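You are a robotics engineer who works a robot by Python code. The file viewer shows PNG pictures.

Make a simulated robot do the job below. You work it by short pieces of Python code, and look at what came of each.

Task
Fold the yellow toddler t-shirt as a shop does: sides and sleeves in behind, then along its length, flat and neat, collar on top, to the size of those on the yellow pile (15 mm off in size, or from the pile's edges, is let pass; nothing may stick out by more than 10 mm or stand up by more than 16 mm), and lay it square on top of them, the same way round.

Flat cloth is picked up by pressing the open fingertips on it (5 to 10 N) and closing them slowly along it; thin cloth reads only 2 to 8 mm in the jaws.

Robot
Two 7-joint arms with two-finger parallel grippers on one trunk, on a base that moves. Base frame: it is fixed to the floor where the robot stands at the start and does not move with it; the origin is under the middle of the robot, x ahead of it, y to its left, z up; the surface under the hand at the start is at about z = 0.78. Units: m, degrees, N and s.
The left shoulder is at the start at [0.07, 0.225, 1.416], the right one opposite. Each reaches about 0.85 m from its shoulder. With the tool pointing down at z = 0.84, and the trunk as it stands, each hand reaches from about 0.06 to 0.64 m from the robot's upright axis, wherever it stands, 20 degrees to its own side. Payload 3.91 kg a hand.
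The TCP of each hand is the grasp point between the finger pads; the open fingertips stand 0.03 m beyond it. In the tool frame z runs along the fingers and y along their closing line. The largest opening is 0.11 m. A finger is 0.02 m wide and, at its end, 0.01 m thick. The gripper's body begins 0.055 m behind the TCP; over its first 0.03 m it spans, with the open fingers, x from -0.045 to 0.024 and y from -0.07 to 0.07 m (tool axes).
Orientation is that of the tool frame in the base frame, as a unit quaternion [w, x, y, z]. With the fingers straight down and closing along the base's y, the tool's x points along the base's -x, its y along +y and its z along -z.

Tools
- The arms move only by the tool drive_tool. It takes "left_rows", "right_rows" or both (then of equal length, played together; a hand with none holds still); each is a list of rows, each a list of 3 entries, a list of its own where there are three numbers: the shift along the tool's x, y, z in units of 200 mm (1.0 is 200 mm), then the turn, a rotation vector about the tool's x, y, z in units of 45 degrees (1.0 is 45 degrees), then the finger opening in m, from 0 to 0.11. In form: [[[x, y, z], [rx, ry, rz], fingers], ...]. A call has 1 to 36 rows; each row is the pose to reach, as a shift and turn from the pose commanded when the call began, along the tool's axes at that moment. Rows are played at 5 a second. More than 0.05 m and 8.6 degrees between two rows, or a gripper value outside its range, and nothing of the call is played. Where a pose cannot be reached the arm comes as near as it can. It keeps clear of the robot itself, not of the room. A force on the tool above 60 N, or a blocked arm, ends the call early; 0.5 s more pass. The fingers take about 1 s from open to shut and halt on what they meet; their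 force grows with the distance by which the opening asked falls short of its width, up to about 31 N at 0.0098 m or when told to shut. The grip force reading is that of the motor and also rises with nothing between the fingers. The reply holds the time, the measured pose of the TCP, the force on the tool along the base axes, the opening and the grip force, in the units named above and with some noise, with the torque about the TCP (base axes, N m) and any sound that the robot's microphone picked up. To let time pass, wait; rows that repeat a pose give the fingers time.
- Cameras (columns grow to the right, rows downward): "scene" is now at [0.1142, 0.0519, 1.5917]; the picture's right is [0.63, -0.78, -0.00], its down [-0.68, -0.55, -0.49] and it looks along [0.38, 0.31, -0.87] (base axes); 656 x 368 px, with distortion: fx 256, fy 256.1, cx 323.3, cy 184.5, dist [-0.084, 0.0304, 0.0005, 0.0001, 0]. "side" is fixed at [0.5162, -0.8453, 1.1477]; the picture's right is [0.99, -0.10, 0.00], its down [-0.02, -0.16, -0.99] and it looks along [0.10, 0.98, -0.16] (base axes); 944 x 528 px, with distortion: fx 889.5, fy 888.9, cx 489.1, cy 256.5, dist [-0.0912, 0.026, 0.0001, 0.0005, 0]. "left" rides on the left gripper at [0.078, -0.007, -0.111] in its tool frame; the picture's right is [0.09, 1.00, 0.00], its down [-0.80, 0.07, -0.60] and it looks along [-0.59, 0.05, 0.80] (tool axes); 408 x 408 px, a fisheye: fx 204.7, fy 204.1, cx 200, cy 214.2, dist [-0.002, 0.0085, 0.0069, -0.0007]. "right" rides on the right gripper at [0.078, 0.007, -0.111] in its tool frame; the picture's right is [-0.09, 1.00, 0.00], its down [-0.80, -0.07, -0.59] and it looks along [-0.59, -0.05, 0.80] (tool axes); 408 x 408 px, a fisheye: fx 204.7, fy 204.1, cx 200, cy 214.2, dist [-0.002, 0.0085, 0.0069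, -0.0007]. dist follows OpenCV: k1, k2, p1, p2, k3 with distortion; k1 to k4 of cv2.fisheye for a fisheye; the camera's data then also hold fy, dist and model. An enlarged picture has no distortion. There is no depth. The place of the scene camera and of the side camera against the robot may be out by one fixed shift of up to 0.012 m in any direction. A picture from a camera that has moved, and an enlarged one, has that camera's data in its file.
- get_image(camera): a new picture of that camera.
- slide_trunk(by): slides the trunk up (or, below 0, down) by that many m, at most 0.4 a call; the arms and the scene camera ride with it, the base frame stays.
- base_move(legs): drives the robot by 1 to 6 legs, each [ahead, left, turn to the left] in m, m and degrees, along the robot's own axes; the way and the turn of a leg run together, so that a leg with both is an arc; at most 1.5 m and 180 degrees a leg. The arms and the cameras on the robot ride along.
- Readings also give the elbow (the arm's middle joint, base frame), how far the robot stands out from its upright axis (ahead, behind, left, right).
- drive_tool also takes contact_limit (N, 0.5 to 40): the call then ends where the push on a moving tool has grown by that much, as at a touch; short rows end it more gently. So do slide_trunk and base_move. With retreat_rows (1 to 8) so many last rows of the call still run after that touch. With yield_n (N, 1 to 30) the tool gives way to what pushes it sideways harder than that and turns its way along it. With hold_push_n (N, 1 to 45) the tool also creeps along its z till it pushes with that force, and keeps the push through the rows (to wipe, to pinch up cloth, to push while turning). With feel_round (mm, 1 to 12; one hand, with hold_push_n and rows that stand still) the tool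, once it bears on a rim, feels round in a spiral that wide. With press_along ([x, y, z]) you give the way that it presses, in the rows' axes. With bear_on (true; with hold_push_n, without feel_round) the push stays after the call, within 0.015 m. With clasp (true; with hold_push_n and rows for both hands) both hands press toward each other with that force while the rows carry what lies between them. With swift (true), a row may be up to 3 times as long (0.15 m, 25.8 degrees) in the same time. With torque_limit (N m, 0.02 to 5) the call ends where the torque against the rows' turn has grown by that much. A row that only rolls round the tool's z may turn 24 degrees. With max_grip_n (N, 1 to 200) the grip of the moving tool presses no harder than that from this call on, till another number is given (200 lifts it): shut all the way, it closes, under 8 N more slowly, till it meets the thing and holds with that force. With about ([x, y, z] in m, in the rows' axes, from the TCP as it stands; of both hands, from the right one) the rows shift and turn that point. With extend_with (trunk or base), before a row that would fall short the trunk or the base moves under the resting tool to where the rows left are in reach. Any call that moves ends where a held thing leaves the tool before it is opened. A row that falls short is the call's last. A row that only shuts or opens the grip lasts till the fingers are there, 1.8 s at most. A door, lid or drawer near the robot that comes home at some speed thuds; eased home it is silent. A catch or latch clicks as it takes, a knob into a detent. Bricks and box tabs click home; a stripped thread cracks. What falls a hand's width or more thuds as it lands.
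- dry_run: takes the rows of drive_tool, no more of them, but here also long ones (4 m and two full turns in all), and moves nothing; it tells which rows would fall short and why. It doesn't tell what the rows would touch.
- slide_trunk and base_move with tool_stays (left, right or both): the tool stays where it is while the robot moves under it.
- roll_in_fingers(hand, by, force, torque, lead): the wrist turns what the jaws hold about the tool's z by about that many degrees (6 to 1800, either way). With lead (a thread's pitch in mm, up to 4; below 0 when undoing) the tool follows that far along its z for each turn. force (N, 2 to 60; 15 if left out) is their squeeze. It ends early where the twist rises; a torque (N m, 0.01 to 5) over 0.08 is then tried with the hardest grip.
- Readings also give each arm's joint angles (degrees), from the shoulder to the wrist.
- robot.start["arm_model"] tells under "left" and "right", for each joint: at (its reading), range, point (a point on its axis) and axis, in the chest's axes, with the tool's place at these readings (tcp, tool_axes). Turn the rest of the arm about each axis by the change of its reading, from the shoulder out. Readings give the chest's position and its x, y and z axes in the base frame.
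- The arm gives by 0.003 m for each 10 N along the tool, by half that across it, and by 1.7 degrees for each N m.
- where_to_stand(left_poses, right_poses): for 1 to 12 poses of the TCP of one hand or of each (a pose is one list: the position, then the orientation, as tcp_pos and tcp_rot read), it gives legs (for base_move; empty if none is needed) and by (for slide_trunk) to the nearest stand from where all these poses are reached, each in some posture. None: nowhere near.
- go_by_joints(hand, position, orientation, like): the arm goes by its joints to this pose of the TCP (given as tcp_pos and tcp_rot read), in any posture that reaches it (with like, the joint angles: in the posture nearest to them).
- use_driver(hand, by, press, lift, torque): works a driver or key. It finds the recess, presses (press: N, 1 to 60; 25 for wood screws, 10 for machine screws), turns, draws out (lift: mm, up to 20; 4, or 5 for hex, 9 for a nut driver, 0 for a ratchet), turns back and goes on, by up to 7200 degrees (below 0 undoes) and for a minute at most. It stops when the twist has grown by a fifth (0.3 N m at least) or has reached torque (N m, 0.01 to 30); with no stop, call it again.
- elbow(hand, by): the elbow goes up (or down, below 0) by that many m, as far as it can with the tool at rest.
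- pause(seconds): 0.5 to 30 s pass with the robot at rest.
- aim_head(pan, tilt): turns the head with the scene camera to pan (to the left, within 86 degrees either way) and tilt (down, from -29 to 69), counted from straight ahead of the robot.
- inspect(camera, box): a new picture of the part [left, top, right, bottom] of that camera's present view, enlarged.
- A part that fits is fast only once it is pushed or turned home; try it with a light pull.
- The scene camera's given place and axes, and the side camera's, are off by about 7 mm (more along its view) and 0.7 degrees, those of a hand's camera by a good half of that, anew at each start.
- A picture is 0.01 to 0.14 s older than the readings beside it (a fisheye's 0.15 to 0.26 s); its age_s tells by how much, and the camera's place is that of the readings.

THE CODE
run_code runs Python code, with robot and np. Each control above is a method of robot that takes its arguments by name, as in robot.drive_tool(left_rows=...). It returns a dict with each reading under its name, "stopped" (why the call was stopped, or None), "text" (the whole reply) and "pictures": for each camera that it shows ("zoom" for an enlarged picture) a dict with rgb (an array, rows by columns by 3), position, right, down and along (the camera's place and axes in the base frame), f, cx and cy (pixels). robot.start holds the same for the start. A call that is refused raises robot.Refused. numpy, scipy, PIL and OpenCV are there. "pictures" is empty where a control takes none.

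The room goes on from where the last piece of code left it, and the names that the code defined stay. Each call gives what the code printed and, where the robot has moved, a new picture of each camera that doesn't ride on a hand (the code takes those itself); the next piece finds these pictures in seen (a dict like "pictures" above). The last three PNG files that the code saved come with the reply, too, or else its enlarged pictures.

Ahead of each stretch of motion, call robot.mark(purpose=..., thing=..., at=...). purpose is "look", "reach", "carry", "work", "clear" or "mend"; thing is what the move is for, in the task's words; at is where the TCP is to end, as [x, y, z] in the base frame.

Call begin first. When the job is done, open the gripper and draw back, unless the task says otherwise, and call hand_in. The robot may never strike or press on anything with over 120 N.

Request:
begin()

```text
The code runs in /workdir/runs/start0.
time: 0.0
left_tcp_pos: [0.3747, 0.4875, 1.1186]
left_tcp_rot: [-0.001, 0.0, 1.0, -0.001]
left_contact_force: [0.0, 0.0, 0.0]
left_torque: [0.0, 0.0, 0.0]
left_width: 0.1099
left_grasp_force: 0.1
left_joint angles: [-10.3, 104.3, -7.5, 104.8, -68.9, 9.1, 106.9]
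left_elbow: [0.102, 0.516, 1.483]
right_tcp_pos: [0.4438, 0.0001, 1.0485]
right_tcp_rot: [-0.001, 0.0, 1.0, 0.0]
right_contact_force: [0.0, 0.0, 0.0]
right_torque: [0.0, 0.0, 0.0]
right_width: 0.1099
right_grasp_force: 0.0
right_joint angles: [11.9, -6.2, -31.3, 97.8, 2.7, -111.1, 29.4]
right_elbow: [0.148, -0.182, 1.128]
trunk travel left (down, up): [-0.911, 0.029]
robot x, y, heading: [0.003, 0.0012, 0.1]
stands out: [0.49, 0.26, 0.59, 0.28]
chest position: [0.0043, 0.0033, 1.4153]
chest axes: [[1.0, 0.0, -0.003], [0.0, 1.0, -0.0023], [0.003, 0.0023, 1.0]]
head pan, tilt: [39.0, 60.2]
at 0 s; pictures: scene, side
```

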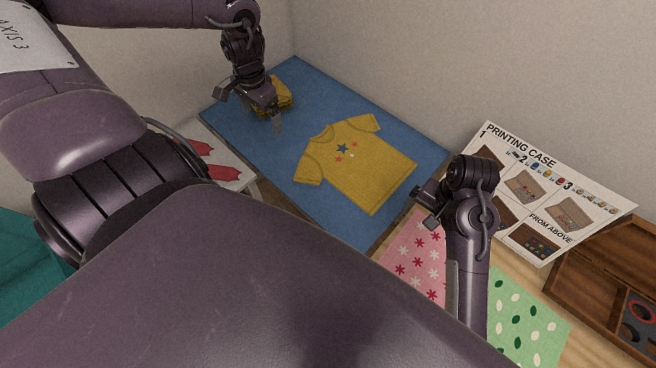

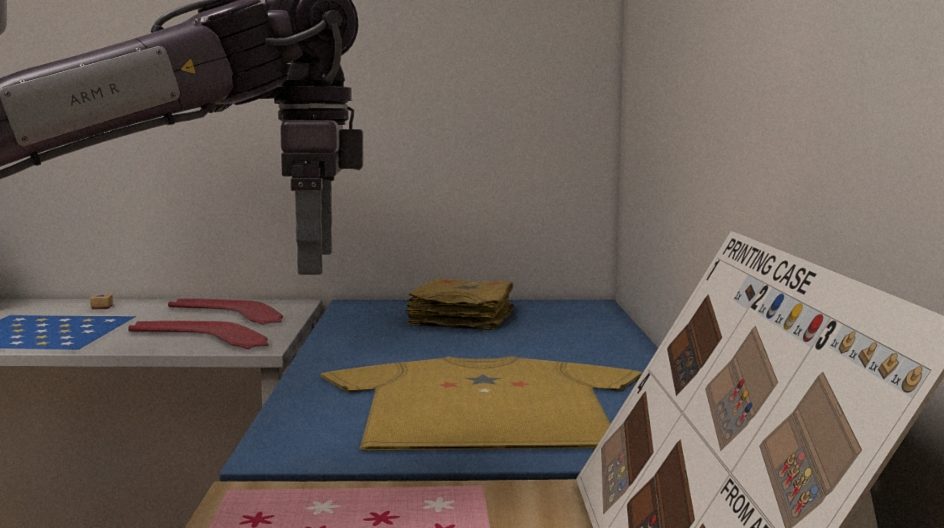

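```python
import json
print(robot.start.keys())
print(robot.start['text'] if 'text' in robot.start else '')
print(robot.start['arm_model'])
for k,v in robot.start['pictures'].items():
    print(k,{a:(b if a!='rgb' else b.shape) for a,b in v.items()})
z1=robot.inspect(camera='scene',box=[190,40,460,260])
z2=robot.inspect(camera='side',box=[380,250,540,345])
z3=robot.inspect(camera='side',box=[300,330,660,480])
for z in (z1,z2,z3):
    v=z['pictures']['zoom']
    print({a:(b if a!='rgb' else b.shape) for a,b in v.items()})
```

```text
dict_keys(['stopped', 'text', 'time', 'left_tcp_pos', 'left_tcp_rot', 'left_contact_force', 'left_torque', 'left_width', 'left_grasp_force', 'left_joint angles', 'left_elbow', 'right_tcp_pos', 'right_tcp_rot', 'right_contact_force', 'right_torque', 'right_width', 'right_grasp_force', 'right_joint angles', 'right_elbow', 'trunk travel left (down, up)', 'robot x, y, heading', 'stands out', 'chest position', 'chest axes', 'head pan, tilt', 'pictures', 'arm_model'])
time: 0.0
left_tcp_pos: [0.3747, 0.4875, 1.1186]
left_tcp_rot: [-0.001, 0.0, 1.0, -0.001]
left_contact_force: [0.0, 0.0, 0.0]
left_torque: [0.0, 0.0, 0.0]
left_width: 0.1099
left_grasp_force: 0.1
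left_joint angles: [-10.3, 104.3, -7.5, 104.8, -68.9, 9.1, 106.9]
left_elbow: [0.102, 0.516, 1.483]
right_tcp_pos: [0.4438, 0.0001, 1.0485]
right_tcp_rot: [-0.001, 0.0, 1.0, 0.0]
right_contact_force: [0.0, 0.0, 0.0]
right_torque: [0.0, 0.0, 0.0]
right_width: 0.1099
right_grasp_force: 0.0
right_joint angles: [11.9, -6.2, -31.3, 97.8, 2.7, -111.1, 29.4]
right_elbow: [0.148, -0.182, 1.128]
trunk travel left (down, up): [-0.911, 0.029]
robot x, y, heading: [0.003, 0.0012, 0.1]
stands out: [0.49, 0.26, 0.59, 0.28]
chest position: [0.0043, 0.0033, 1.4153]
chest axes: [[1.0, 0.0, -0.003], [0.0, 1.0, -0.0023], [0.003, 0.0023, 1.0]]
head pan, tilt: [39.0, 60.2]
{'left': {'at': [-10.31, 104.35, -7.46, 104.82, -68.92, 9.06, 106.93], 'range': [[-66.0, 170.0], [-23.0, 147.0], [-147.0, 147.0], [2.0, 144.0], [-84.0, 84.0], [-115.0, 115.0], [-172.0, 172.0]], 'point': [[0.0657, 0.1517, 0.0007], [0.0657, 0.2217, 0.0009], [0.0697, 0.3088, 0.0231], [0.0979, 0.5128, 0.0688], [0.3633, 0.4702, -0.0281], [0.3671, 0.4817, -0.1021], [0.3673, 0.4819, -0.1571]], 'axis': [[0.0, -1.0, -0.0023], [0.9844, 0.0004, -0.176], [-0.0436, -0.9682, -0.2462], [-0.2969, 0.2479, -0.9222], [-0.2862, -0.9444, -0.1618], [-0.9568, 0.2906, -0.0038], [-0.0049, -0.003, 1.0]], 'slides': [False, False, False, False, False, False, False], 'tcp': [0.368, 0.4823, -0.2921], 'tool_axes': [[-1.0, -0.0006, -0.0049], [-0.0006, 1.0, 0.003], [0.0049, 0.003, -1.0]]}, 'right': {'at': [11.94, -6.25, -31.29, 97.78, 2.69, -111.1, 29.38], 'range': [[-66.0, 170.0], [-23.0, 147.0], [-147.0, 147.0], [2.0, 144.0], [-84.0, 84.0], [-115.0, 115.0], [-172.0, 172.0]], 'point': [[0.0657, -0.1583, 0.0], [0.0657, -0.2283, -0.0001], [0.0845, -0.2183, -0.0876], [0.1448, -0.1847, -0.2869], [0.3757, -0.0397, -0.2015], [0.4365, -0.0055, -0.174], [0.4368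, -0.0053, -0.229]], 'axis': [[0.0, -1.0, -0.0023], [-0.9777, 0.0005, -0.2098], [0.2086, 0.1111, -0.9717], [0.5274, -0.8495, 0.0161], [0.3182, 0.1799, -0.9308], [0.4898, -0.8718, -0.0011], [0.0047, 0.0039, -1.0]], 'slides': [False, False, False, False, False, False, False], 'tcp': [0.4374, -0.0048, -0.364], 'tool_axes': [[-1.0, 0.0009, -0.0047], [0.0008, 1.0, 0.0039], [0.0047, 0.0039, -1.0]]}}
scene {'position': array([0.1142, 0.0519, 1.5917]), 'right': array([ 6.292e-01, -7.773e-01, -1.000e-04]), 'down': array([-0.6759, -0.5471, -0.4938]), 'along': array([ 0.3838,  0.3108, -0.8696]), 'f': 256.0, 'cx': 323.3, 'cy': 184.5, 'fy': 256.1, 'dist': array([-0.084 ,  0.0304,  0.0005,  0.0001,  0.    ]), 'model': 'radial', 'age_s': 0.041, 'rgb': (368, 656, 3)}
right {'position': array([0.3656, 0.0071, 1.1601]), 'right': array([ 8.790e-02,  9.961e-01, -9.000e-04]), 'down': array([ 0.8025, -0.0703,  0.5925]), 'along': array([ 0.5901, -0.0528, -0.8056]), 'f': 204.7, 'cx': 200.0, 'cy': 214.2, 'fy': 204.1, 'dist': array([-0.002 ,  0.0085,  0.0069, -0.0007]), 'model': 'fisheye', 'age_s': 0.227, 'rgb': (408, 408, 3)}
left {'position': array([0.2963, 0.4799, 1.2305]), 'right': array([-0.0898,  0.996 , -0.0011]), 'down': array([0.8023, 0.0729, 0.5925]), 'along': array([ 0.5901,  0.0523, -0.8056]), 'f': 204.7, 'cx': 200.0, 'cy': 214.2, 'fy': 204.1, 'dist': array([-0.002 ,  0.0085,  0.0069, -0.0007]), 'model': 'fisheye', 'age_s': 0.178, 'rgb': (408, 408, 3)}
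side {'position': array([ 0.5162, -0.8453,  1.1477]), 'right': array([ 0.9948, -0.1014,  0.    ]), 'down': array([-0.0159, -0.156 , -0.9876]), 'along': array([ 0.1002,  0.9825, -0.1568]), 'f': 889.5, 'cx': 489.1, 'cy': 256.5, 'fy': 888.9, 'dist': array([-0.0912,  0.026 ,  0.0001,  0.0005,  0.    ]), 'model': 'radial', 'age_s': 0.021, 'rgb': (528, 944, 3)}
{'position': array([0.1142, 0.0519, 1.5917]), 'right': array([ 6.292e-01, -7.773e-01, -1.000e-04]), 'down': array([-0.6759, -0.5471, -0.4938]), 'along': array([ 0.3838,  0.3108, -0.8696]), 'f': 417.8, 'cx': 325.0, 'cy': 246.3, 'age_s': 0.041, 'rgb': (373, 656, 3)}
{'position': array([ 0.5162, -0.8453,  1.1477]), 'right': array([ 0.9948, -0.1014,  0.    ]), 'down': array([-0.0159, -0.156 , -0.9876]), 'along': array([ 0.1002,  0.9825, -0.1568]), 'f': 4882.2, 'cx': 632.3, 'cy': 35.5, 'age_s': 0.021, 'rgb': (523, 944, 3)}
{'position': array([ 0.5162, -0.8453,  1.1477]), 'right': array([ 0.9948, -0.1014,  0.    ]), 'down': array([-0.0159, -0.156 , -0.9876]), 'along': array([ 0.1002,  0.9825, -0.1568]), 'f': 2311.0, 'cx': 496.1, 'cy': -127.6, 'age_s': 0.021, 'rgb': (523, 944, 3)}
at 0 s; pictures: 002_zoom.png, 003_zoom.png, 004_zoom.png
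```

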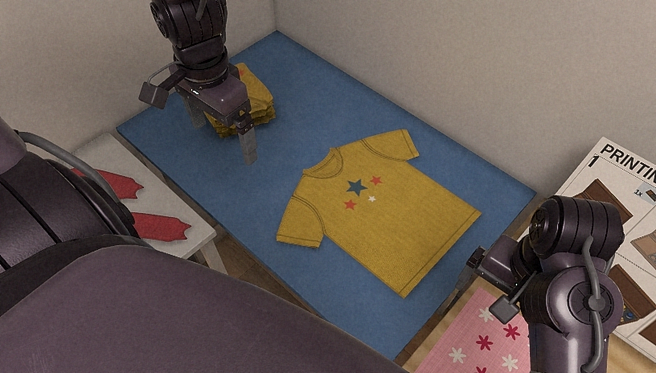

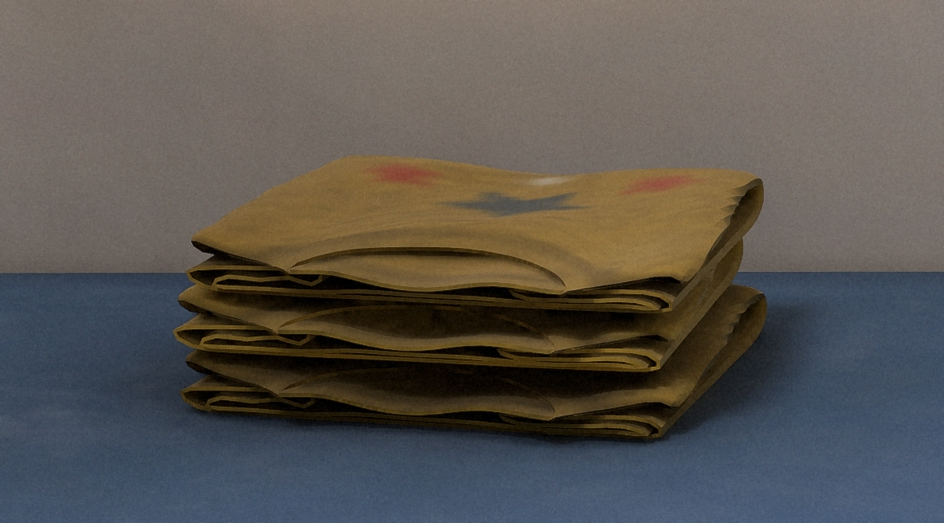

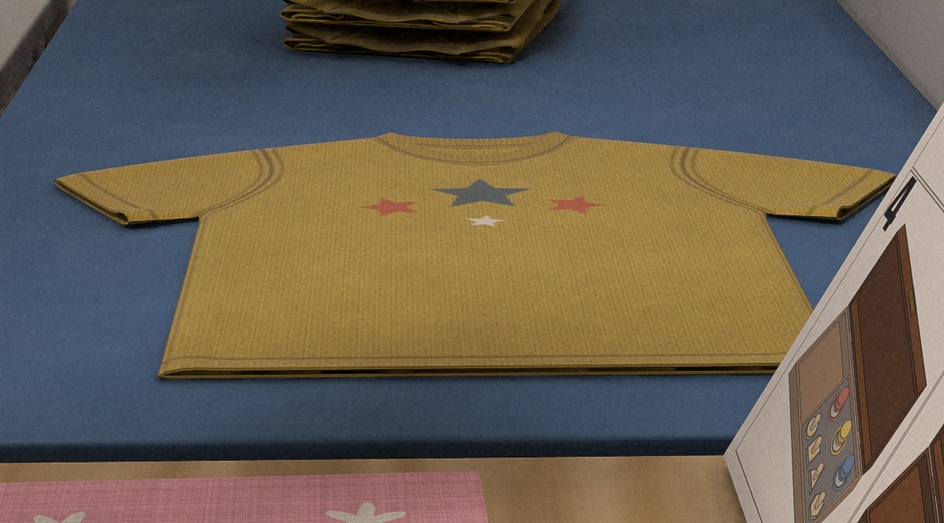

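```python
import cv2, os
from PIL import Image
from scipy.spatial.transform import Rotation as Rot
def save(name,rgb,scale=1):
    im=Image.fromarray(np.asarray(rgb).astype(np.uint8))
    if scale!=1: im=im.resize((int(im.width*scale),int(im.height*scale)),Image.LANCZOS)
    im.save(name)
def camR(c): return np.array([c['right'],c['down'],c['along']],float)
def proj(c,P):
    P=np.atleast_2d(np.asarray(P,float)); X=(P-np.array(c['position']))@camR(c).T
    f=c['f'];fy=c.get('fy',f); m=c.get('model',None); d=c.get('dist',None)
    if m=='fisheye':
        r=np.hypot(X[:,0],X[:,1]); th=np.arctan2(r,X[:,2]); t2=th*th
        td=th*(1+d[0]*t2+d[1]*t2**2+d[2]*t2**3+d[3]*t2**4)
        s=td/np.maximum(r,1e-9); x=X[:,0]*s;y=X[:,1]*s
    else:
        x=X[:,0]/X[:,2];y=X[:,1]/X[:,2]
        if d is not None:
            r2=x*x+y*y; k=1+d[0]*r2+d[1]*r2**2+d[4]*r2**3
            x,y=x*k+2*d[2]*x*y+d[3]*(r2+2*x*x), y*k+d[2]*(r2+2*y*y)+2*d[3]*x*y
    return np.stack([f*x+c['cx'],fy*y+c['cy']],1)
def ray(c,uv):
    uv=np.atleast_2d(np.asarray(uv,float))
    f=c['f'];fy=c.get('fy',f); m=c.get('model',None); d=c.get('dist',None)
    x=(uv[:,0]-c['cx'])/f;y=(uv[:,1]-c['cy'])/fy
    if m=='fisheye':
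        td=np.hypot(x,y); th=td.copy()
        for _ in range(20):
            t2=th*th; th=td/(1+d[0]*t2+d[1]*t2**2+d[2]*t2**3+d[3]*t2**4)
        s=np.sin(th)/np.maximum(td,1e-9); X=np.stack([x*s,y*s,np.cos(th)],1)
    else:
        if d is not None:
            x0,y0=x.copy(),y.copy()
            for _ in range(30):
                r2=x*x+y*y; k=1+d[0]*r2+d[1]*r2**2+d[4]*r2**3
                x,y=(x0-2*d[2]*x*y-d[3]*(r2+2*x*x))/k,(y0-d[2]*(r2+2*y*y)-2*d[3]*x*y)/k
        X=np.stack([x,y,np.ones_like(x)],1)
    D=X@camR(c); return D/np.linalg.norm(D,axis=1,keepdims=True)
def onz(c,uv,z):
    D=ray(c,uv);p=np.array(c['position']); t=(z-p[2])/D[:,2]; return p+D*t[:,None]
def tri(obs):
    A=np.zeros((3,3));b=np.zeros(3)
    for c,uv in obs:
        d=ray(c,uv)[0];M=np.eye(3)-np.outer(d,d);A+=M;b+=M@np.array(c['position'])
    P=np.linalg.solve(A,b)
    res=[np.linalg.norm(np.cross(P-np.array(c['position']),ray(c,uv)[0])) for c,uv in obs]
    return P,res
def ortho(c,x0,x1,y0,y1,z,ppm=1500,grid=0.05):
    # picture: right = +x, up = +y
    xs=np.arange(x0,x1,1/ppm);ys=np.arange(y1,y0,-1/ppm)
    X,Y=np.meshgrid(xs,ys);P=np.stack([X.ravel(),Y.ravel(),np.full(X.size,z)],1)
    uv=proj(c,P).astype(np.float32)
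    im=cv2.remap(np.ascontiguousarray(c['rgb']),uv[:,0].reshape(X.shape),uv[:,1].reshape(X.shape),cv2.INTER_CUBIC)
    if grid:
        ov=im.copy()
        for gx in np.arange(np.ceil(x0/grid-1e-6),x1/grid)*grid:
            u=int(round((gx-x0)*ppm));cv2.line(ov,(u,0),(u,im.shape[0]),(255,255,255),1)
        for gy in np.arange(np.ceil(y0/grid-1e-6),y1/grid)*grid:
            v=int(round((y1-gy)*ppm));cv2.line(ov,(0,v),(im.shape[1],v),(255,255,255),1)
        im=cv2.addWeighted(im,0.75,ov,0.25,0)
        for gx in np.arange(np.ceil(x0/grid-1e-6),x1/grid)*grid:
            u=int(round((gx-x0)*ppm));cv2.putText(im,'%.2f'%gx,(u+2,12),0,0.4,(255,255,255),1)
        for gy in np.arange(np.ceil(y0/grid-1e-6),y1/grid)*grid:
            v=int(round((y1-gy)*ppm));cv2.putText(im,'%.2f'%gy,(2,v-2),0,0.4,(255,255,255),1)
    return im
def bright(im,g=1.6): return np.clip(255*(im/255.)**(1/g),0,255).astype(np.uint8)
L0=robot.get_image(camera='left')['pictures']['left'];R0=robot.get_image(camera='right')['pictures']['right']
save('l.png',L0['rgb'],2);save('r.png',R0['rgb'],2)
S0=z1['pictures']['zoom']
save('o.png',ortho(S0,0.25,1.0,0.0,1.1,0.76,ppm=900))
```

```text
at 0 s; pictures: l.png, r.png, o.png
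```

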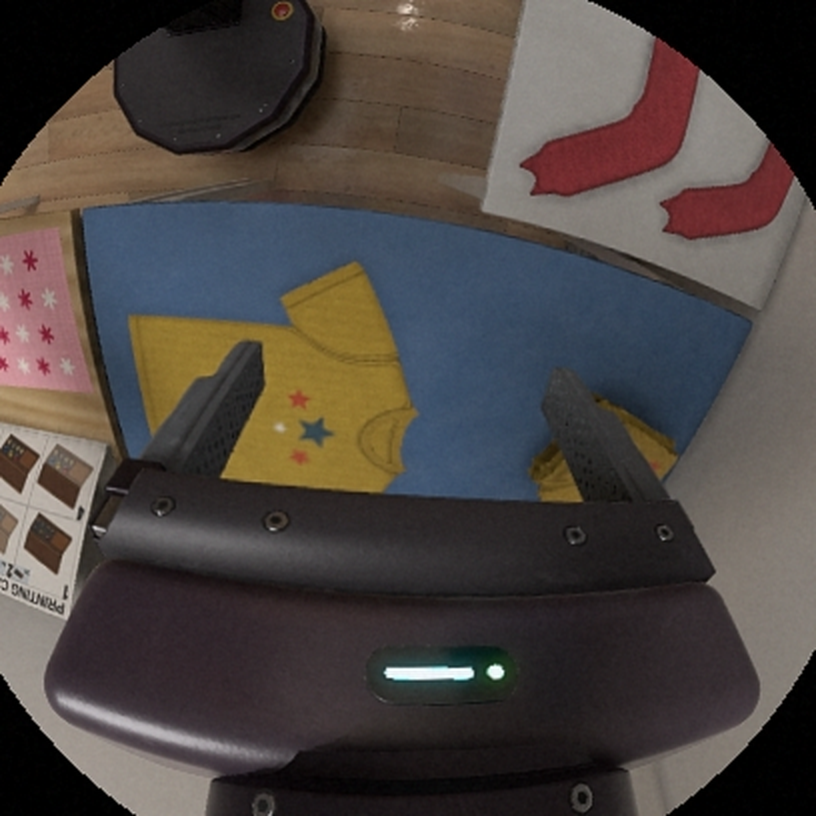

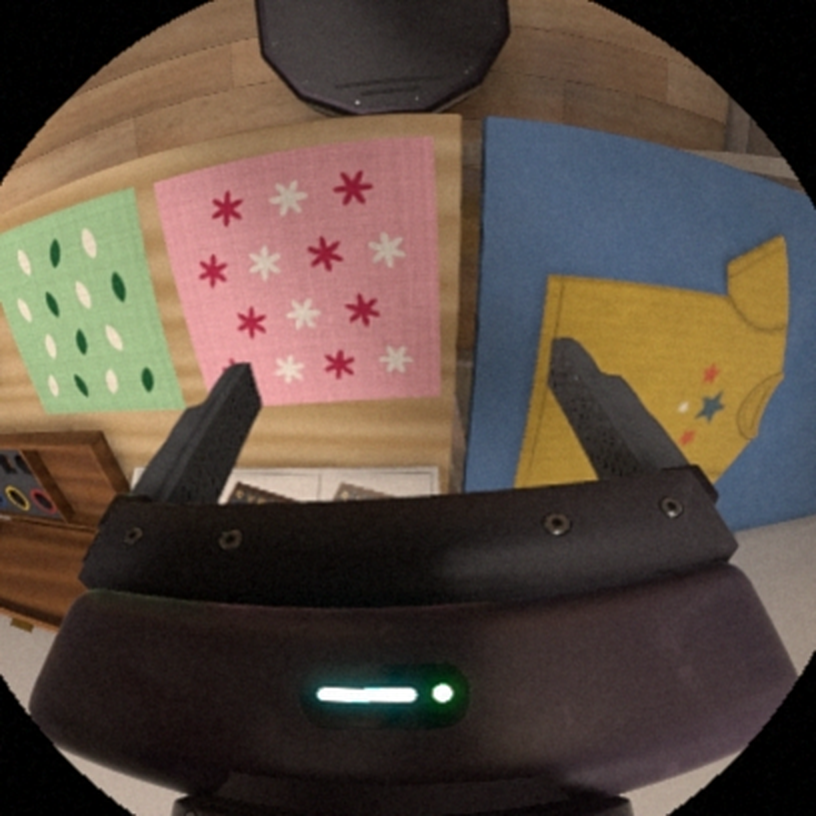

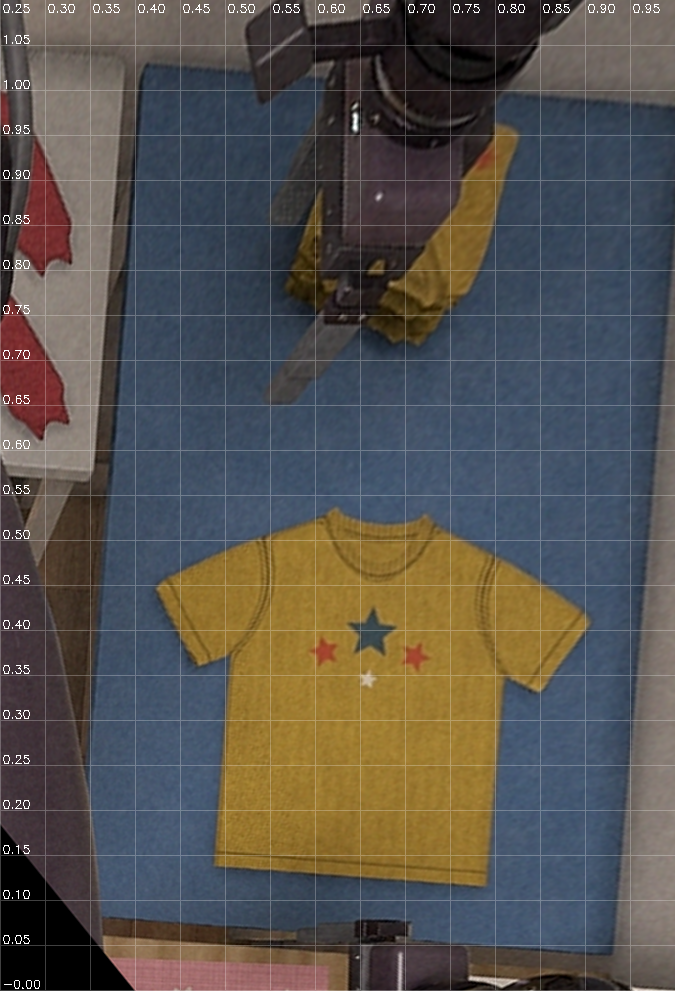

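```python
S1=robot.inspect(camera='scene',box=[285,105,425,225])['pictures']['zoom']
D1=z3['pictures']['zoom']
D0=robot.start['pictures']['side']
def blobs(im,kind):
    f=im.astype(float);r,g,b=f[...,0],f[...,1],f[...,2]
    if kind=='red': m=(r>1.9*g)&(r>100)
    if kind=='white': m=(b>0.72*r)&(r>140)&(b<1.05*r)
    n,lab,st,cen=cv2.connectedComponentsWithStats(m.astype(np.uint8))
    return [(cen[i].round(1).tolist(),int(st[i,4])) for i in range(1,n) if 3<st[i,4]<1500]
for nm,c in (('S1',S1),('D1',D1),('L0',L0),('R0',R0)):
    print(nm,blobs(c['rgb'],'red')[:12]);print('  w',blobs(c['rgb'],'white')[:12])
save('s1.png',S1['rgb'],1.5)
```

```text
S1 [([323.5, 124.1], 153), ([274.9, 169.4], 177)]
  w [([470.8, 1.2], 4), ([473.5, 0.5], 4), ([484.2, 1.8], 34), ([474.0, 5.2], 6), ([458.7, 7.8], 6), ([469.6, 6.6], 5), ([466.2, 11.8], 4), ([480.2, 12.4], 11), ([500.0, 18.4], 5), ([490.0, 19.8], 16), ([499.2, 27.0], 20), ([491.0, 28.5], 6)]
D1 []
  w [([41.5, 1.0], 4), ([5.5, 3.7], 6), ([896.1, 203.5], 30), ([484.3, 220.7], 136), ([833.2, 412.4], 33), ([854.0, 408.5], 4), ([818.2, 416.9], 11), ([810.0, 423.3], 18), ([814.2, 429.6], 11), ([820.2, 437.2], 4), ([812.9, 442.7], 9), ([835.5, 446.3], 35)]
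L0 [([366.6, 101.0], 1217), ([14.6, 129.9], 36), ([12.3, 149.1], 31), ([22.8, 166.9], 31), ([1.4, 167.2], 20), ([1.2, 181.6], 16), ([21.2, 182.8], 25), ([148.9, 199.3], 24), ([149.5, 228.0], 12)]
  w [([203.0, 4.1], 43), ([203.7, 11.4], 25), ([357.0, 60.1], 449), ([255.2, 71.8], 4), ([12.5, 74.5], 6), ([257.2, 74.6], 5), ([252.7, 77.7], 6), ([360.4, 79.0], 7), ([254.2, 87.8], 6), ([244.9, 95.2], 9), ([243.0, 102.2], 16), ([11.1, 118.7], 7)]
R0 [([176.0, 93.6], 166), ([113.1, 104.1], 131), ([162.1, 126.6], 147), ([106.2, 135.1], 111), ([180.9, 154.5], 136), ([125.2, 160.9], 106), ([169.3, 181.7], 107), ([354.7, 186.9], 14), ([342.9, 218.7], 7), ([16.7, 245.7], 6), ([26.5, 254.5], 4)]
  w [([143.9, 98.5], 187), ([193.0, 124.4], 188), ([132.0, 131.0], 187), ([151.1, 156.6], 180), ([197.6, 179.1], 132), ([144.4, 184.1], 163), ([118.8, 180.4], 5), ([127.9, 189.4], 37), ([106.9, 190.1], 22), ([68.1, 237.0], 33), ([166.6, 240.3], 1360), ([335.5, 256.5], 4)]
at 0 s; pictures: s1.png
```

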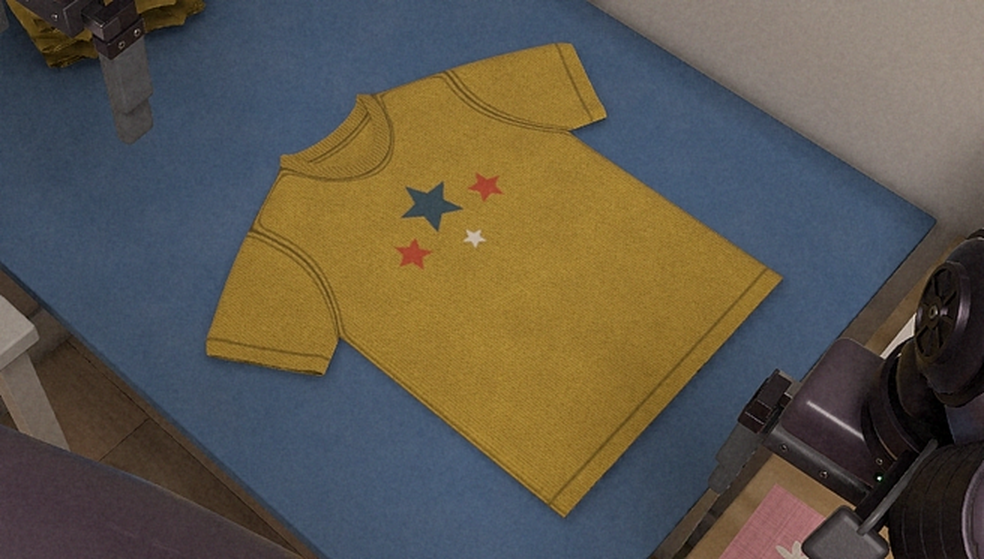

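```python
F={'redN':{'S1':(274.9,169.4),'D1':(391,206.5),'L0':(148.9,199.3),'R0':(354.7,186.9)},
'redF':{'S1':(323.5,124.1),'D1':(576,204.5),'L0':(149.5,228.0),'R0':(342.9,218.7)},
'white':{'S1':(474/1.5-.2,238/1.5-.2),'D1':(484.3,220.7),'L0':(139.5,213.5),'R0':(341,203.3)},
'hemN':{'S1':(565/1.5,516/1.5),'D1':(159,375),'L0':(64.5,157.5),'R0':(274,137.5)},
'slvN':{'S1':(206/1.5,353/1.5),'D1':(55,181),'L0':(178.5,130.5),'R0':(392,118.5)}}
C={'S1':S1,'D1':D1,'L0':L0,'R0':R0}
for k,v in F.items():
    P,res=tri([(C[a],b) for a,b in v.items()]);print(k,P.round(4),np.round(res,4))
    print('   ',[ (a,onz(C[a],b,0.77)[0,:2].round(4).tolist()) for a,b in v.items()])
pts={'hemN':(565,517),'hemF':(781,278),'pitN':(340,337),'pitF':(569,131),'slvNb':(325,375),'slvNt':(206,353),'slvFb':(606,117),'slvFt':(571,43),'shN':(248,231),'shF':(443,72),'neckN':(281,156),'neckF':(362,94),'tblF':(936,219)}
for k,v in pts.items(): print(k,onz(S1,np.array(v)/1.5,0.77)[0].round(4))
PL=robot.inspect(camera='left',box=[250,180,360,270])['pictures']['zoom']
PS=robot.inspect(camera='scene',box=[230,50,320,135])['pictures']['zoom']
```

```text
redN [0.5887 0.3707 0.7805] [0.0087 0.0118 0.0008 0.01  ]
    [('S1', [0.6038, 0.3718]), ('D1', [0.5826, 0.3708]), ('L0', [0.5961, 0.3674]), ('R0', [0.5977, 0.3952])]
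redF [0.6889 0.3664 0.78  ] [0.0075 0.0116 0.0011 0.0108]
    [('S1', [0.7028, 0.3661]), ('D1', [0.6835, 0.3642]), ('L0', [0.6989, 0.3631]), ('R0', [0.7035, 0.3915])]
white [0.6369 0.3409 0.7803] [0.0074 0.0118 0.0019 0.0097]
    [('S1', [0.6508, 0.3411]), ('D1', [0.6308, 0.3404]), ('L0', [0.6469, 0.3366]), ('R0', [0.6481, 0.3634])]
hemN [0.4728 0.1359 0.7774] [0.0079 0.0095 0.0034 0.0066]
    [('S1', [0.4847, 0.1365]), ('D1', [0.467, 0.1339]), ('L0', [0.476, 0.126]), ('R0', [0.4743, 0.1455])]
slvN [0.4036 0.4409 0.7812] [0.0126 0.0137 0.0018 0.0122]
    [('S1', [0.4201, 0.4428]), ('D1', [0.3961, 0.4382]), ('L0', [0.4045, 0.4406]), ('R0', [0.4031, 0.4729])]
hemN [0.4841 0.1361 0.77  ]
hemF [0.7801 0.1149 0.77  ]
pitN [0.5005 0.3677 0.77  ]
pitF [0.8027 0.3437 0.77  ]
slvNb [0.4652 0.3545 0.77  ]
slvNt [0.4201 0.4428 0.77  ]
slvFb [0.8381 0.3266 0.77  ]
slvFt [0.8958 0.4032 0.77  ]
shN [0.5337 0.4971 0.77  ]
shF [0.7886 0.4763 0.77  ]
neckN [0.6151 0.529  0.77  ]
neckF [0.719  0.5185 0.77  ]
tblF [0.9202 0.0401 0.77  ]
at 0 s; pictures: 008_zoom.png, 009_zoom.png
```

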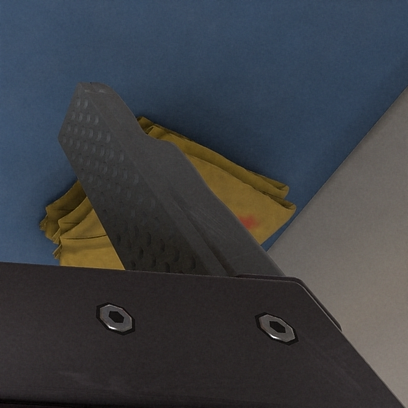

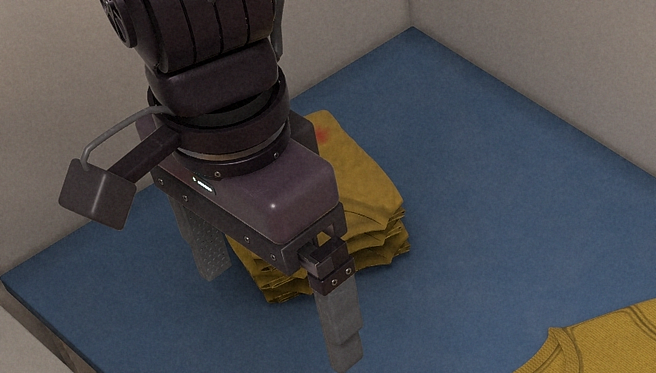

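```python
a=robot.inspect(camera='left',box=[20,0,300,140])['pictures']['zoom']
b=robot.inspect(camera='right',box=[110,0,400,130])['pictures']['zoom']
save('a.png',np.hstack([bright(a['rgb']),bright(b['rgb'])]),2)
save('b.png',np.hstack([bright(ortho(L0,-0.4,0.6,-0.4,1.0,0.0,ppm=600,grid=0.1)),bright(ortho(L0,-0.4,0.6,-0.4,1.0,0.25,ppm=600,grid=0.1))]))
save('c.png',np.hstack([bright(ortho(R0,-0.4,0.6,-0.4,1.0,0.0,ppm=600,grid=0.1)),bright(ortho(robot.start['pictures']['scene'],-0.1,0.9,-0.2,1.2,0.78,ppm=600,grid=0.1))]))
```

```text
at 0 s; pictures: a.png, b.png, c.png
```

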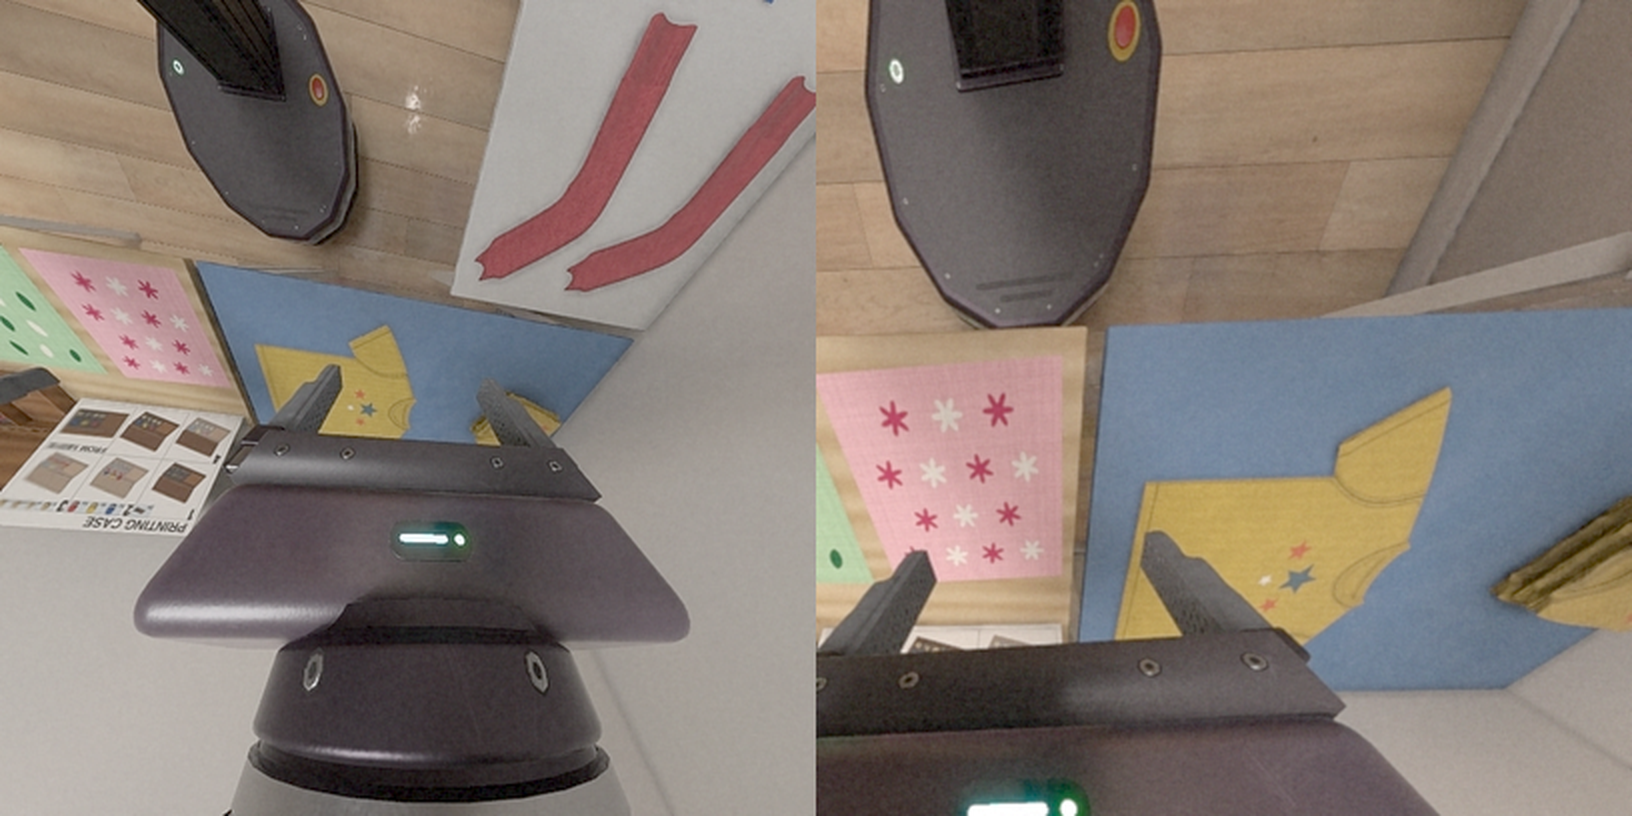

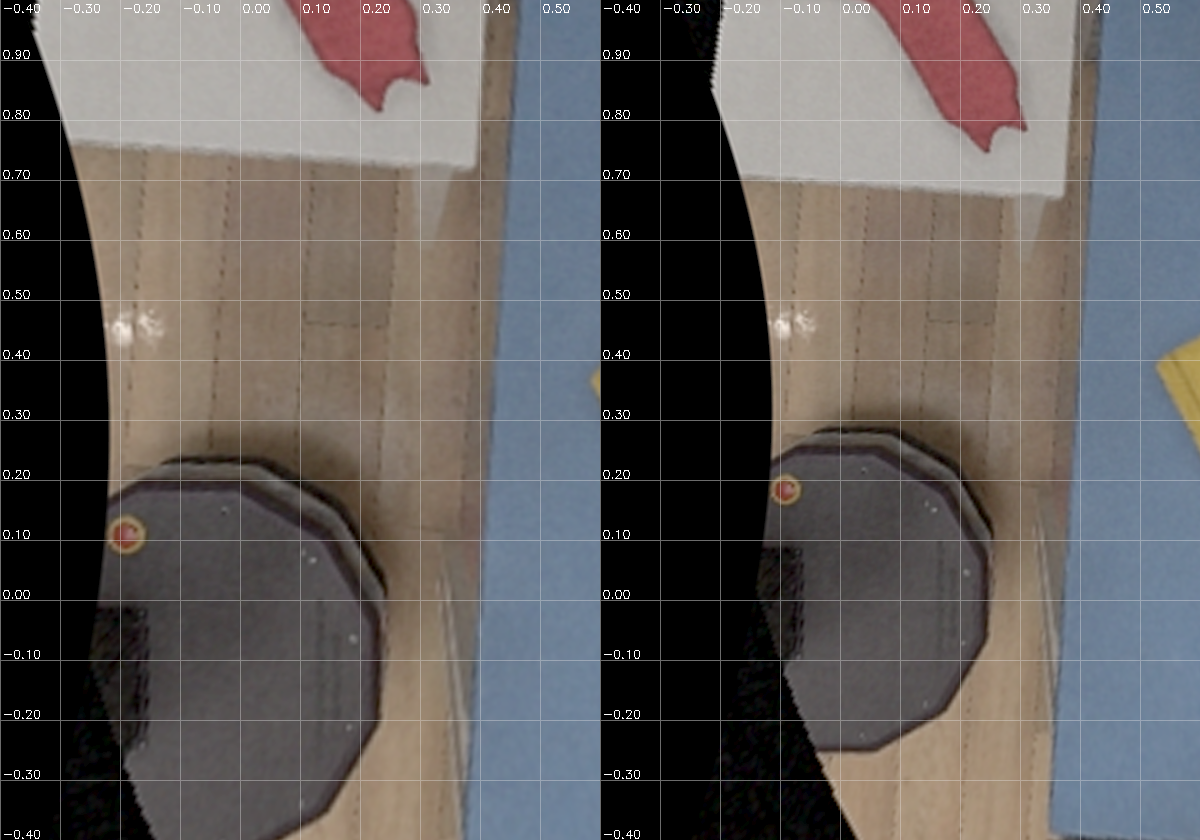

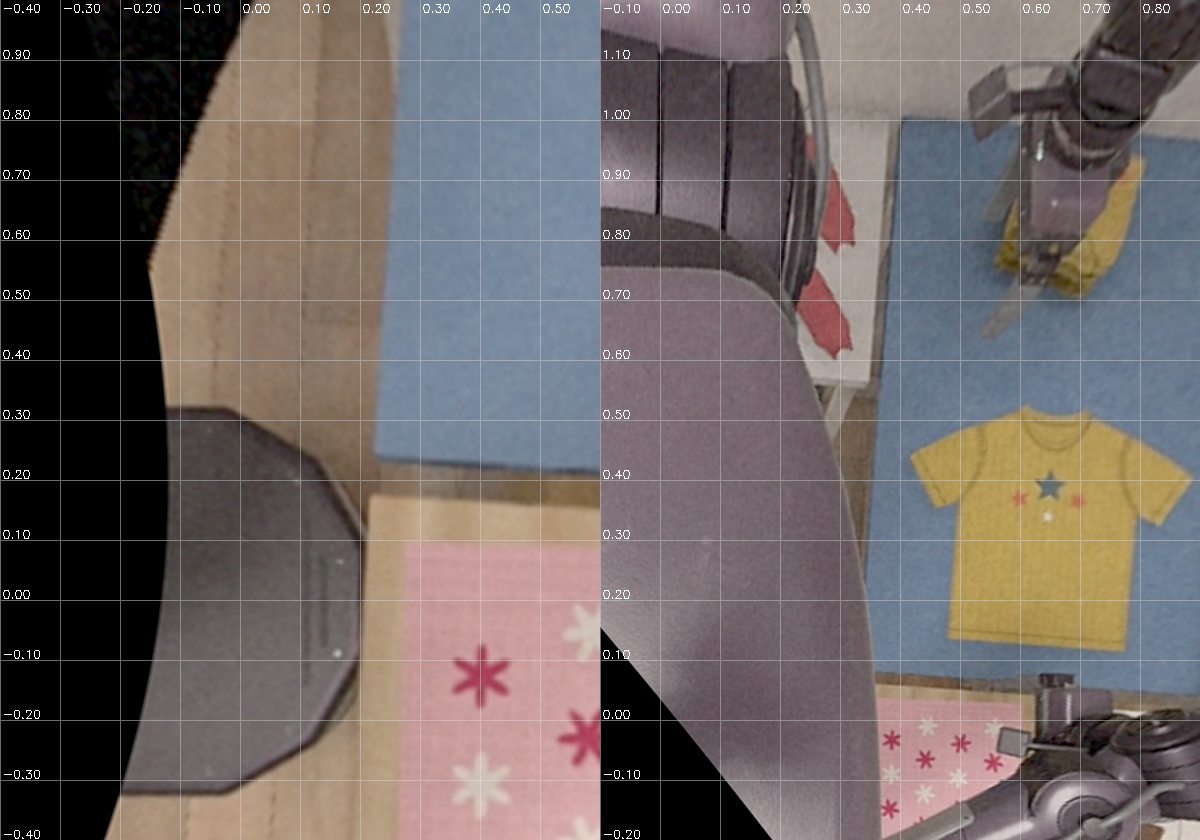

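```python
from scipy.optimize import least_squares
AM=robot.start['arm_model']
def rodr(a,t):
    K=np.array([[0,-a[2],a[1]],[a[2],0,-a[0]],[-a[1],a[0],0]]);return np.eye(3)+np.sin(t)*K+(1-np.cos(t))*K@K
_AM={h:dict(at=np.array(AM[h]['at']),P=np.array(AM[h]['point']),A=np.array([np.array(a)/np.linalg.norm(a) for a in AM[h]['axis']]),tcp=np.array(AM[h]['tcp']),R=np.array(AM[h]['tool_axes']).T,rg=np.array(AM[h]['range'])) for h in ('left','right')}
def fk(h,q,jac=False):
    m=_AM[h];R=np.eye(3);t=np.zeros(3);pts=[];ax=[]
    for i in range(7):
        pts.append(R@m['P'][i]+t);ax.append(R@m['A'][i])
        Ri=rodr(m['A'][i],np.radians(q[i]-m['at'][i]));ti=m['P'][i]-Ri@m['P'][i]
        t=R@ti+t;R=R@Ri
    p=R@m['tcp']+t;Rt=R@m['R']
    if jac:
        J=np.array([np.r_[np.cross(ax[i],p-pts[i]),ax[i]] for i in range(7)]).T
        return p,Rt,np.array(pts),J
    return p,Rt,np.array(pts)
def Rz(d): return Rot.from_euler('z',d,degrees=True).as_matrix()
def tochest(stand,p,R):
    x,y,hd,zc=stand;Rc=Rz(hd);return Rc.T@(np.array(p)-np.array([x,y,zc])),Rc.T@R
def ik(h,stand,p,R,q0,it=80):
    pc,Rc=tochest(stand,p,R);m=_AM[h];q=np.array(q0,float);lo=m['rg'][:,0]+2;hi=m['rg'][:,1]-2;mid=(lo+hi)/2
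    for k in range(it):
        pp,RR,pts,J=fk(h,q,True)
        e=np.r_[pc-pp,0.2*Rot.from_matrix(Rc@RR.T).as_rotvec()];J=J.copy();J[3:]*=0.2
        if np.linalg.norm(e)<2e-4 and k>3:break
        free=np.ones(7,bool)
        for _ in range(3):
            Jf=J*free;Ji=Jf.T@np.linalg.inv(Jf@Jf.T+2e-4*np.eye(6))
            g=-0.05*((q-mid)/(hi-lo)*2)**5*free
            dq=Ji@e+(np.eye(7)-Ji@Jf)@g
            bad=((q<=lo+1e-6)&(dq<0))|((q>=hi-1e-6)&(dq>0))
            if not bad.any():break
            free&=~bad
        n=np.abs(dq).max()
        if n>0.25:dq*=0.25/n
        q=np.clip(q+np.degrees(dq),lo,hi)
    pp,RR,pts=fk(h,q)
    W=pts@Rz(stand[2]).T+np.array([stand[0],stand[1],stand[3]])
    return q,np.linalg.norm(pc-pp),np.degrees(np.linalg.norm(Rot.from_matrix(Rc@RR.T).as_rotvec())),W
Rdown=np.diag([-1.,1,-1])
def ori(yaw=0,tilt=0,tdir=0):
    # yaw about z of the default down pose; then the fingers lean by tilt toward the heading tdir
    a=np.radians(tdir);axis=np.array([np.sin(a),-np.cos(a),0])
    return Rot.from_rotvec(axis*np.radians(tilt)).as_matrix()@Rz(yaw)@Rdown
print(ori(0,30,0)[:,2], ori(90)[:,0])
qL=np.array(robot.start['left_joint angles']);qR=np.array(robot.start['right_joint angles'])
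def trial(h,stand,poses,q):
    for p,R in poses:
        q,ep,er,W=ik(h,stand,p,R,q)
        print(h[0],np.round(p,2),'err %.3f %.1f'%(ep,er),q.round(0),'elb',W[3].round(2))
    return q
for stand in [(0.05,0.30,0,1.415),(0.05,0.30,0,1.30)]:
    print(stand)
    for yl,yr in ((-90,90),(90,-90)):
        print('yaws',yl,yr)
        trial('left',stand,[((0.43,0.43,0.81),ori(yl)),((0.40,0.43,1.05),ori(yl)),((0.40,0.43,1.29),ori(yl)),((0.55,0.43,1.12),ori(yl)),((0.72,0.43,0.96),ori(yl)),((0.56,0.43,0.82),ori(yl))],qL)
        trial('right',stand,[((0.49,0.15,0.81),ori(yr)),((0.42,0.15,1.0),ori(yr)),((0.40,0.15,1.2),ori(yr)),((0.55,0.15,1.03),ori(yr)),((0.72,0.15,0.87),ori(yr)),((0.65,0.15,0.82),ori(yr))],qR)
```

```text
[ 0.5        0.        -0.8660254] [-2.22044605e-16 -1.00000000e+00  0.00000000e+00]
(0.05, 0.3, 0, 1.415)
yaws -90 90
l [0.43 0.43 0.81] err 0.201 16.1 [-64. 145.   9. 121.  -7.  -6.  63.] elb [0.35 0.69 1.51]
l [0.4  0.43 1.05] err 0.021 5.6 [-64. 145.  39. 127. -44.  -2.  81.] elb [0.35 0.68 1.51]
l [0.4  0.43 1.29] err 0.000 0.0 [-32. 144.  57. 130. -64.  38.  89.] elb [0.26 0.68 1.63]
l [0.55 0.43 1.12] err 0.026 8.0 [-64. 145.  50. 105. -54.  13.  68.] elb [0.35 0.68 1.52]
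l [0.72 0.43 0.96] err 0.179 21.9 [-64. 145.  32.  97. -26.   8.  62.] elb [0.35 0.68 1.51]
l [0.56 0.43 0.82] err 0.217 21.6 [-64. 145.  11. 110.  -4.   0.  61.] elb [0.35 0.69 1.51]
r [0.49 0.15 0.81] err 0.000 0.0 [  9.   9. -19.  67. -34. -70. -40.] elb [0.18 0.03 1.12]
r [0.42 0.15 1.  ] err 0.000 0.0 [  -9.  -16.    6.  113.  -53. -109.  -47.] elb [0.09 0.15 1.13]
r [0.4  0.15 1.2 ] err 0.051 16.7 [ -13.   -2.  -12.  142.   -9. -113.  -72.] elb [0.07 0.09 1.12]
r [0.55 0.15 1.03] err 0.000 0.0 [  14.   -4.   -7.   94.   -7. -108.  -75.] elb [0.21 0.1  1.13]
r [0.72 0.15 0.87] err 0.035 4.3 [ 49.  -6.  -5.  18.   0. -63. -83.] elb [0.35 0.1  1.23]
r [0.65 0.15 0.82] err 0.013 1.6 [ 42.  -6.  -6.  18.   0. -60. -82.] elb [0.33 0.1  1.21]
yaws 90 -90
l [0.43 0.43 0.81] err 0.000 0.0 [  7.  18. -31.  76. -49. -65. 166.] elb [0.17 0.6  1.13]
l [0.4  0.43 1.05] err 0.000 0.0 [ -12.   -0.  -14.  124.   -8. -113.  111.] elb [0.07 0.52 1.12]
l [0.4  0.43 1.29] err 0.097 25.7 [  -5.   -4.  -14.  142.   -8. -113.  110.] elb [0.11 0.5  1.12]
l [0.55 0.43 1.12] err 0.016 6.6 [  15.   -6.   -8.  103.   -9. -113.  107.] elb [0.21 0.49 1.13]
l [0.72 0.43 0.96] err 0.003 0.8 [ 62.  -8.  -4.   8.   0. -69.  99.] elb [0.39 0.48 1.29]
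l [0.56 0.43 0.82] err 0.000 0.0 [ 18.  -5. -10.  53.   3. -72.  99.] elb [0.23 0.49 1.14]
r [0.49 0.15 0.81] err 0.000 0.0 [  4.  -9.  -7.  68.  28. -72.  71.] elb [0.16 0.12 1.12]
r [0.42 0.15 1.  ] err 0.000 0.0 [  -3.   16.  -32.  114.   44. -108.   81.] elb [ 0.12 -0.    1.12]
r [0.4  0.15 1.2 ] err 0.051 16.7 [ -13.   -2.  -12.  142.   -9. -113.  108.] elb [0.07 0.09 1.12]
r [0.55 0.15 1.03] err 0.000 0.0 [  14.   -4.   -7.   94.   -7. -108.  105.] elb [0.21 0.09 1.13]
r [0.72 0.15 0.87] err 0.035 4.3 [ 49.  -6.  -5.  18.   0. -63.  97.] elb [0.35 0.1  1.23]
r [0.65 0.15 0.82] err 0.013 1.6 [ 42.  -6.  -6.  18.   0. -60.  98.] elb [0.33 0.1  1.21]
(0.05, 0.3, 0, 1.3)
yaws -90 90
l [0.43 0.43 0.81] err 0.110 9.6 [-64. 145.  24. 122. -27.  -6.  71.] elb [0.35 0.69 1.4 ]
l [0.4  0.43 1.05] err 0.000 0.0 [-54. 145.  54. 130. -61.  14.  90.] elb [0.33 0.68 1.44]
l [0.4  0.43 1.29] err 0.000 0.1 [-25. 145.  66. 118. -82.  54.  76.] elb [0.23 0.68 1.53]
l [0.55 0.43 1.12] err 0.011 4.2 [-64. 145.  70.  99. -78.  20.  64.] elb [0.35 0.68 1.41]
l [0.72 0.43 0.96] err 0.107 23.1 [-64. 145.  40.  91. -32.  14.  60.] elb [0.35 0.68 1.4 ]
l [0.56 0.43 0.82] err 0.121 20.0 [-64. 145.  21. 108. -14.   4.  64.] elb [0.35 0.69 1.39]
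r [0.49 0.15 0.81] err 0.000 0.0 [  2.  -2.  -3.  90. -38. -94. -49.] elb [0.15 0.08 1.  ]
r [0.42 0.15 1.  ] err 0.020 7.9 [ -11.   -0.  -12.  132.   -6. -113.  -73.] elb [0.08 0.08 1.  ]
r [0.4  0.15 1.2 ] err 0.113 28.2 [  -2.   -3.  -13.  142.   -6. -113.  -73.] elb [0.13 0.09 1.  ]
r [0.55 0.15 1.03] err 0.024 9.8 [  15.   -5.   -7.  107.   -7. -113.  -76.] elb [0.21 0.1  1.02]
r [0.72 0.15 0.87] err 0.000 0.0 [ 56.  -5.  -5.  23.  -4. -79. -79.] elb [0.37 0.1  1.15]
r [0.65 0.15 0.82] err 0.000 0.0 [ 33.  -4.  -7.  51.  -6. -85. -76.] elb [0.3  0.09 1.06]
yaws 90 -90
l [0.43 0.43 0.81] err 0.000 0.0 [ -3.  -7.   3.  95. -76. -97. 162.] elb [0.12 0.49 1.  ]
l [0.4  0.43 1.05] err 0.033 13.4 [ -15.    1.  -15.  141.   -6. -113.  110.] elb [0.06 0.52 1.01]
l [0.4  0.43 1.29] err 0.141 39.7 [   9.   -7.  -14.  142.   -6. -113.  109.] elb [0.18 0.48 1.01]
l [0.55 0.43 1.12] err 0.048 19.8 [  17.   -6.   -9.  115.   -6. -113.  105.] elb [0.22 0.49 1.02]
l [0.72 0.43 0.96] err 0.000 0.0 [ 52.  -7.  -5.  43.  -4. -95. 102.] elb [0.36 0.49 1.14]
l [0.56 0.43 0.82] err 0.000 0.0 [ 14.  -3. -10.  78.  -4. -92. 105.] elb [0.21 0.5  1.02]
r [0.49 0.15 0.81] err 0.000 0.0 [  3.   1. -20.  91.  35. -94.  75.] elb [0.15 0.07 1.  ]
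r [0.42 0.15 1.  ] err 0.019 8.1 [  -9.    7.  -17.  132.    9. -113.  101.] elb [0.09 0.04 1.  ]
r [0.4  0.15 1.2 ] err 0.112 28.3 [   1.    6.  -18.  142.    9. -113.  103.] elb [0.14 0.05 1.  ]
r [0.55 0.15 1.03] err 0.023 9.8 [  15.   -2.  -11.  107.    3. -113.   98.] elb [0.22 0.08 1.02]
r [0.72 0.15 0.87] err 0.000 0.0 [ 55.  -6.  -4.  23.   2. -79.  96.] elb [0.37 0.11 1.15]
r [0.65 0.15 0.82] err 0.000 0.0 [ 33.  -5.  -7.  51.   4. -85.  95.] elb [0.3  0.1  1.06]
at 0 s; pictures: none, as the robot has not moved
```

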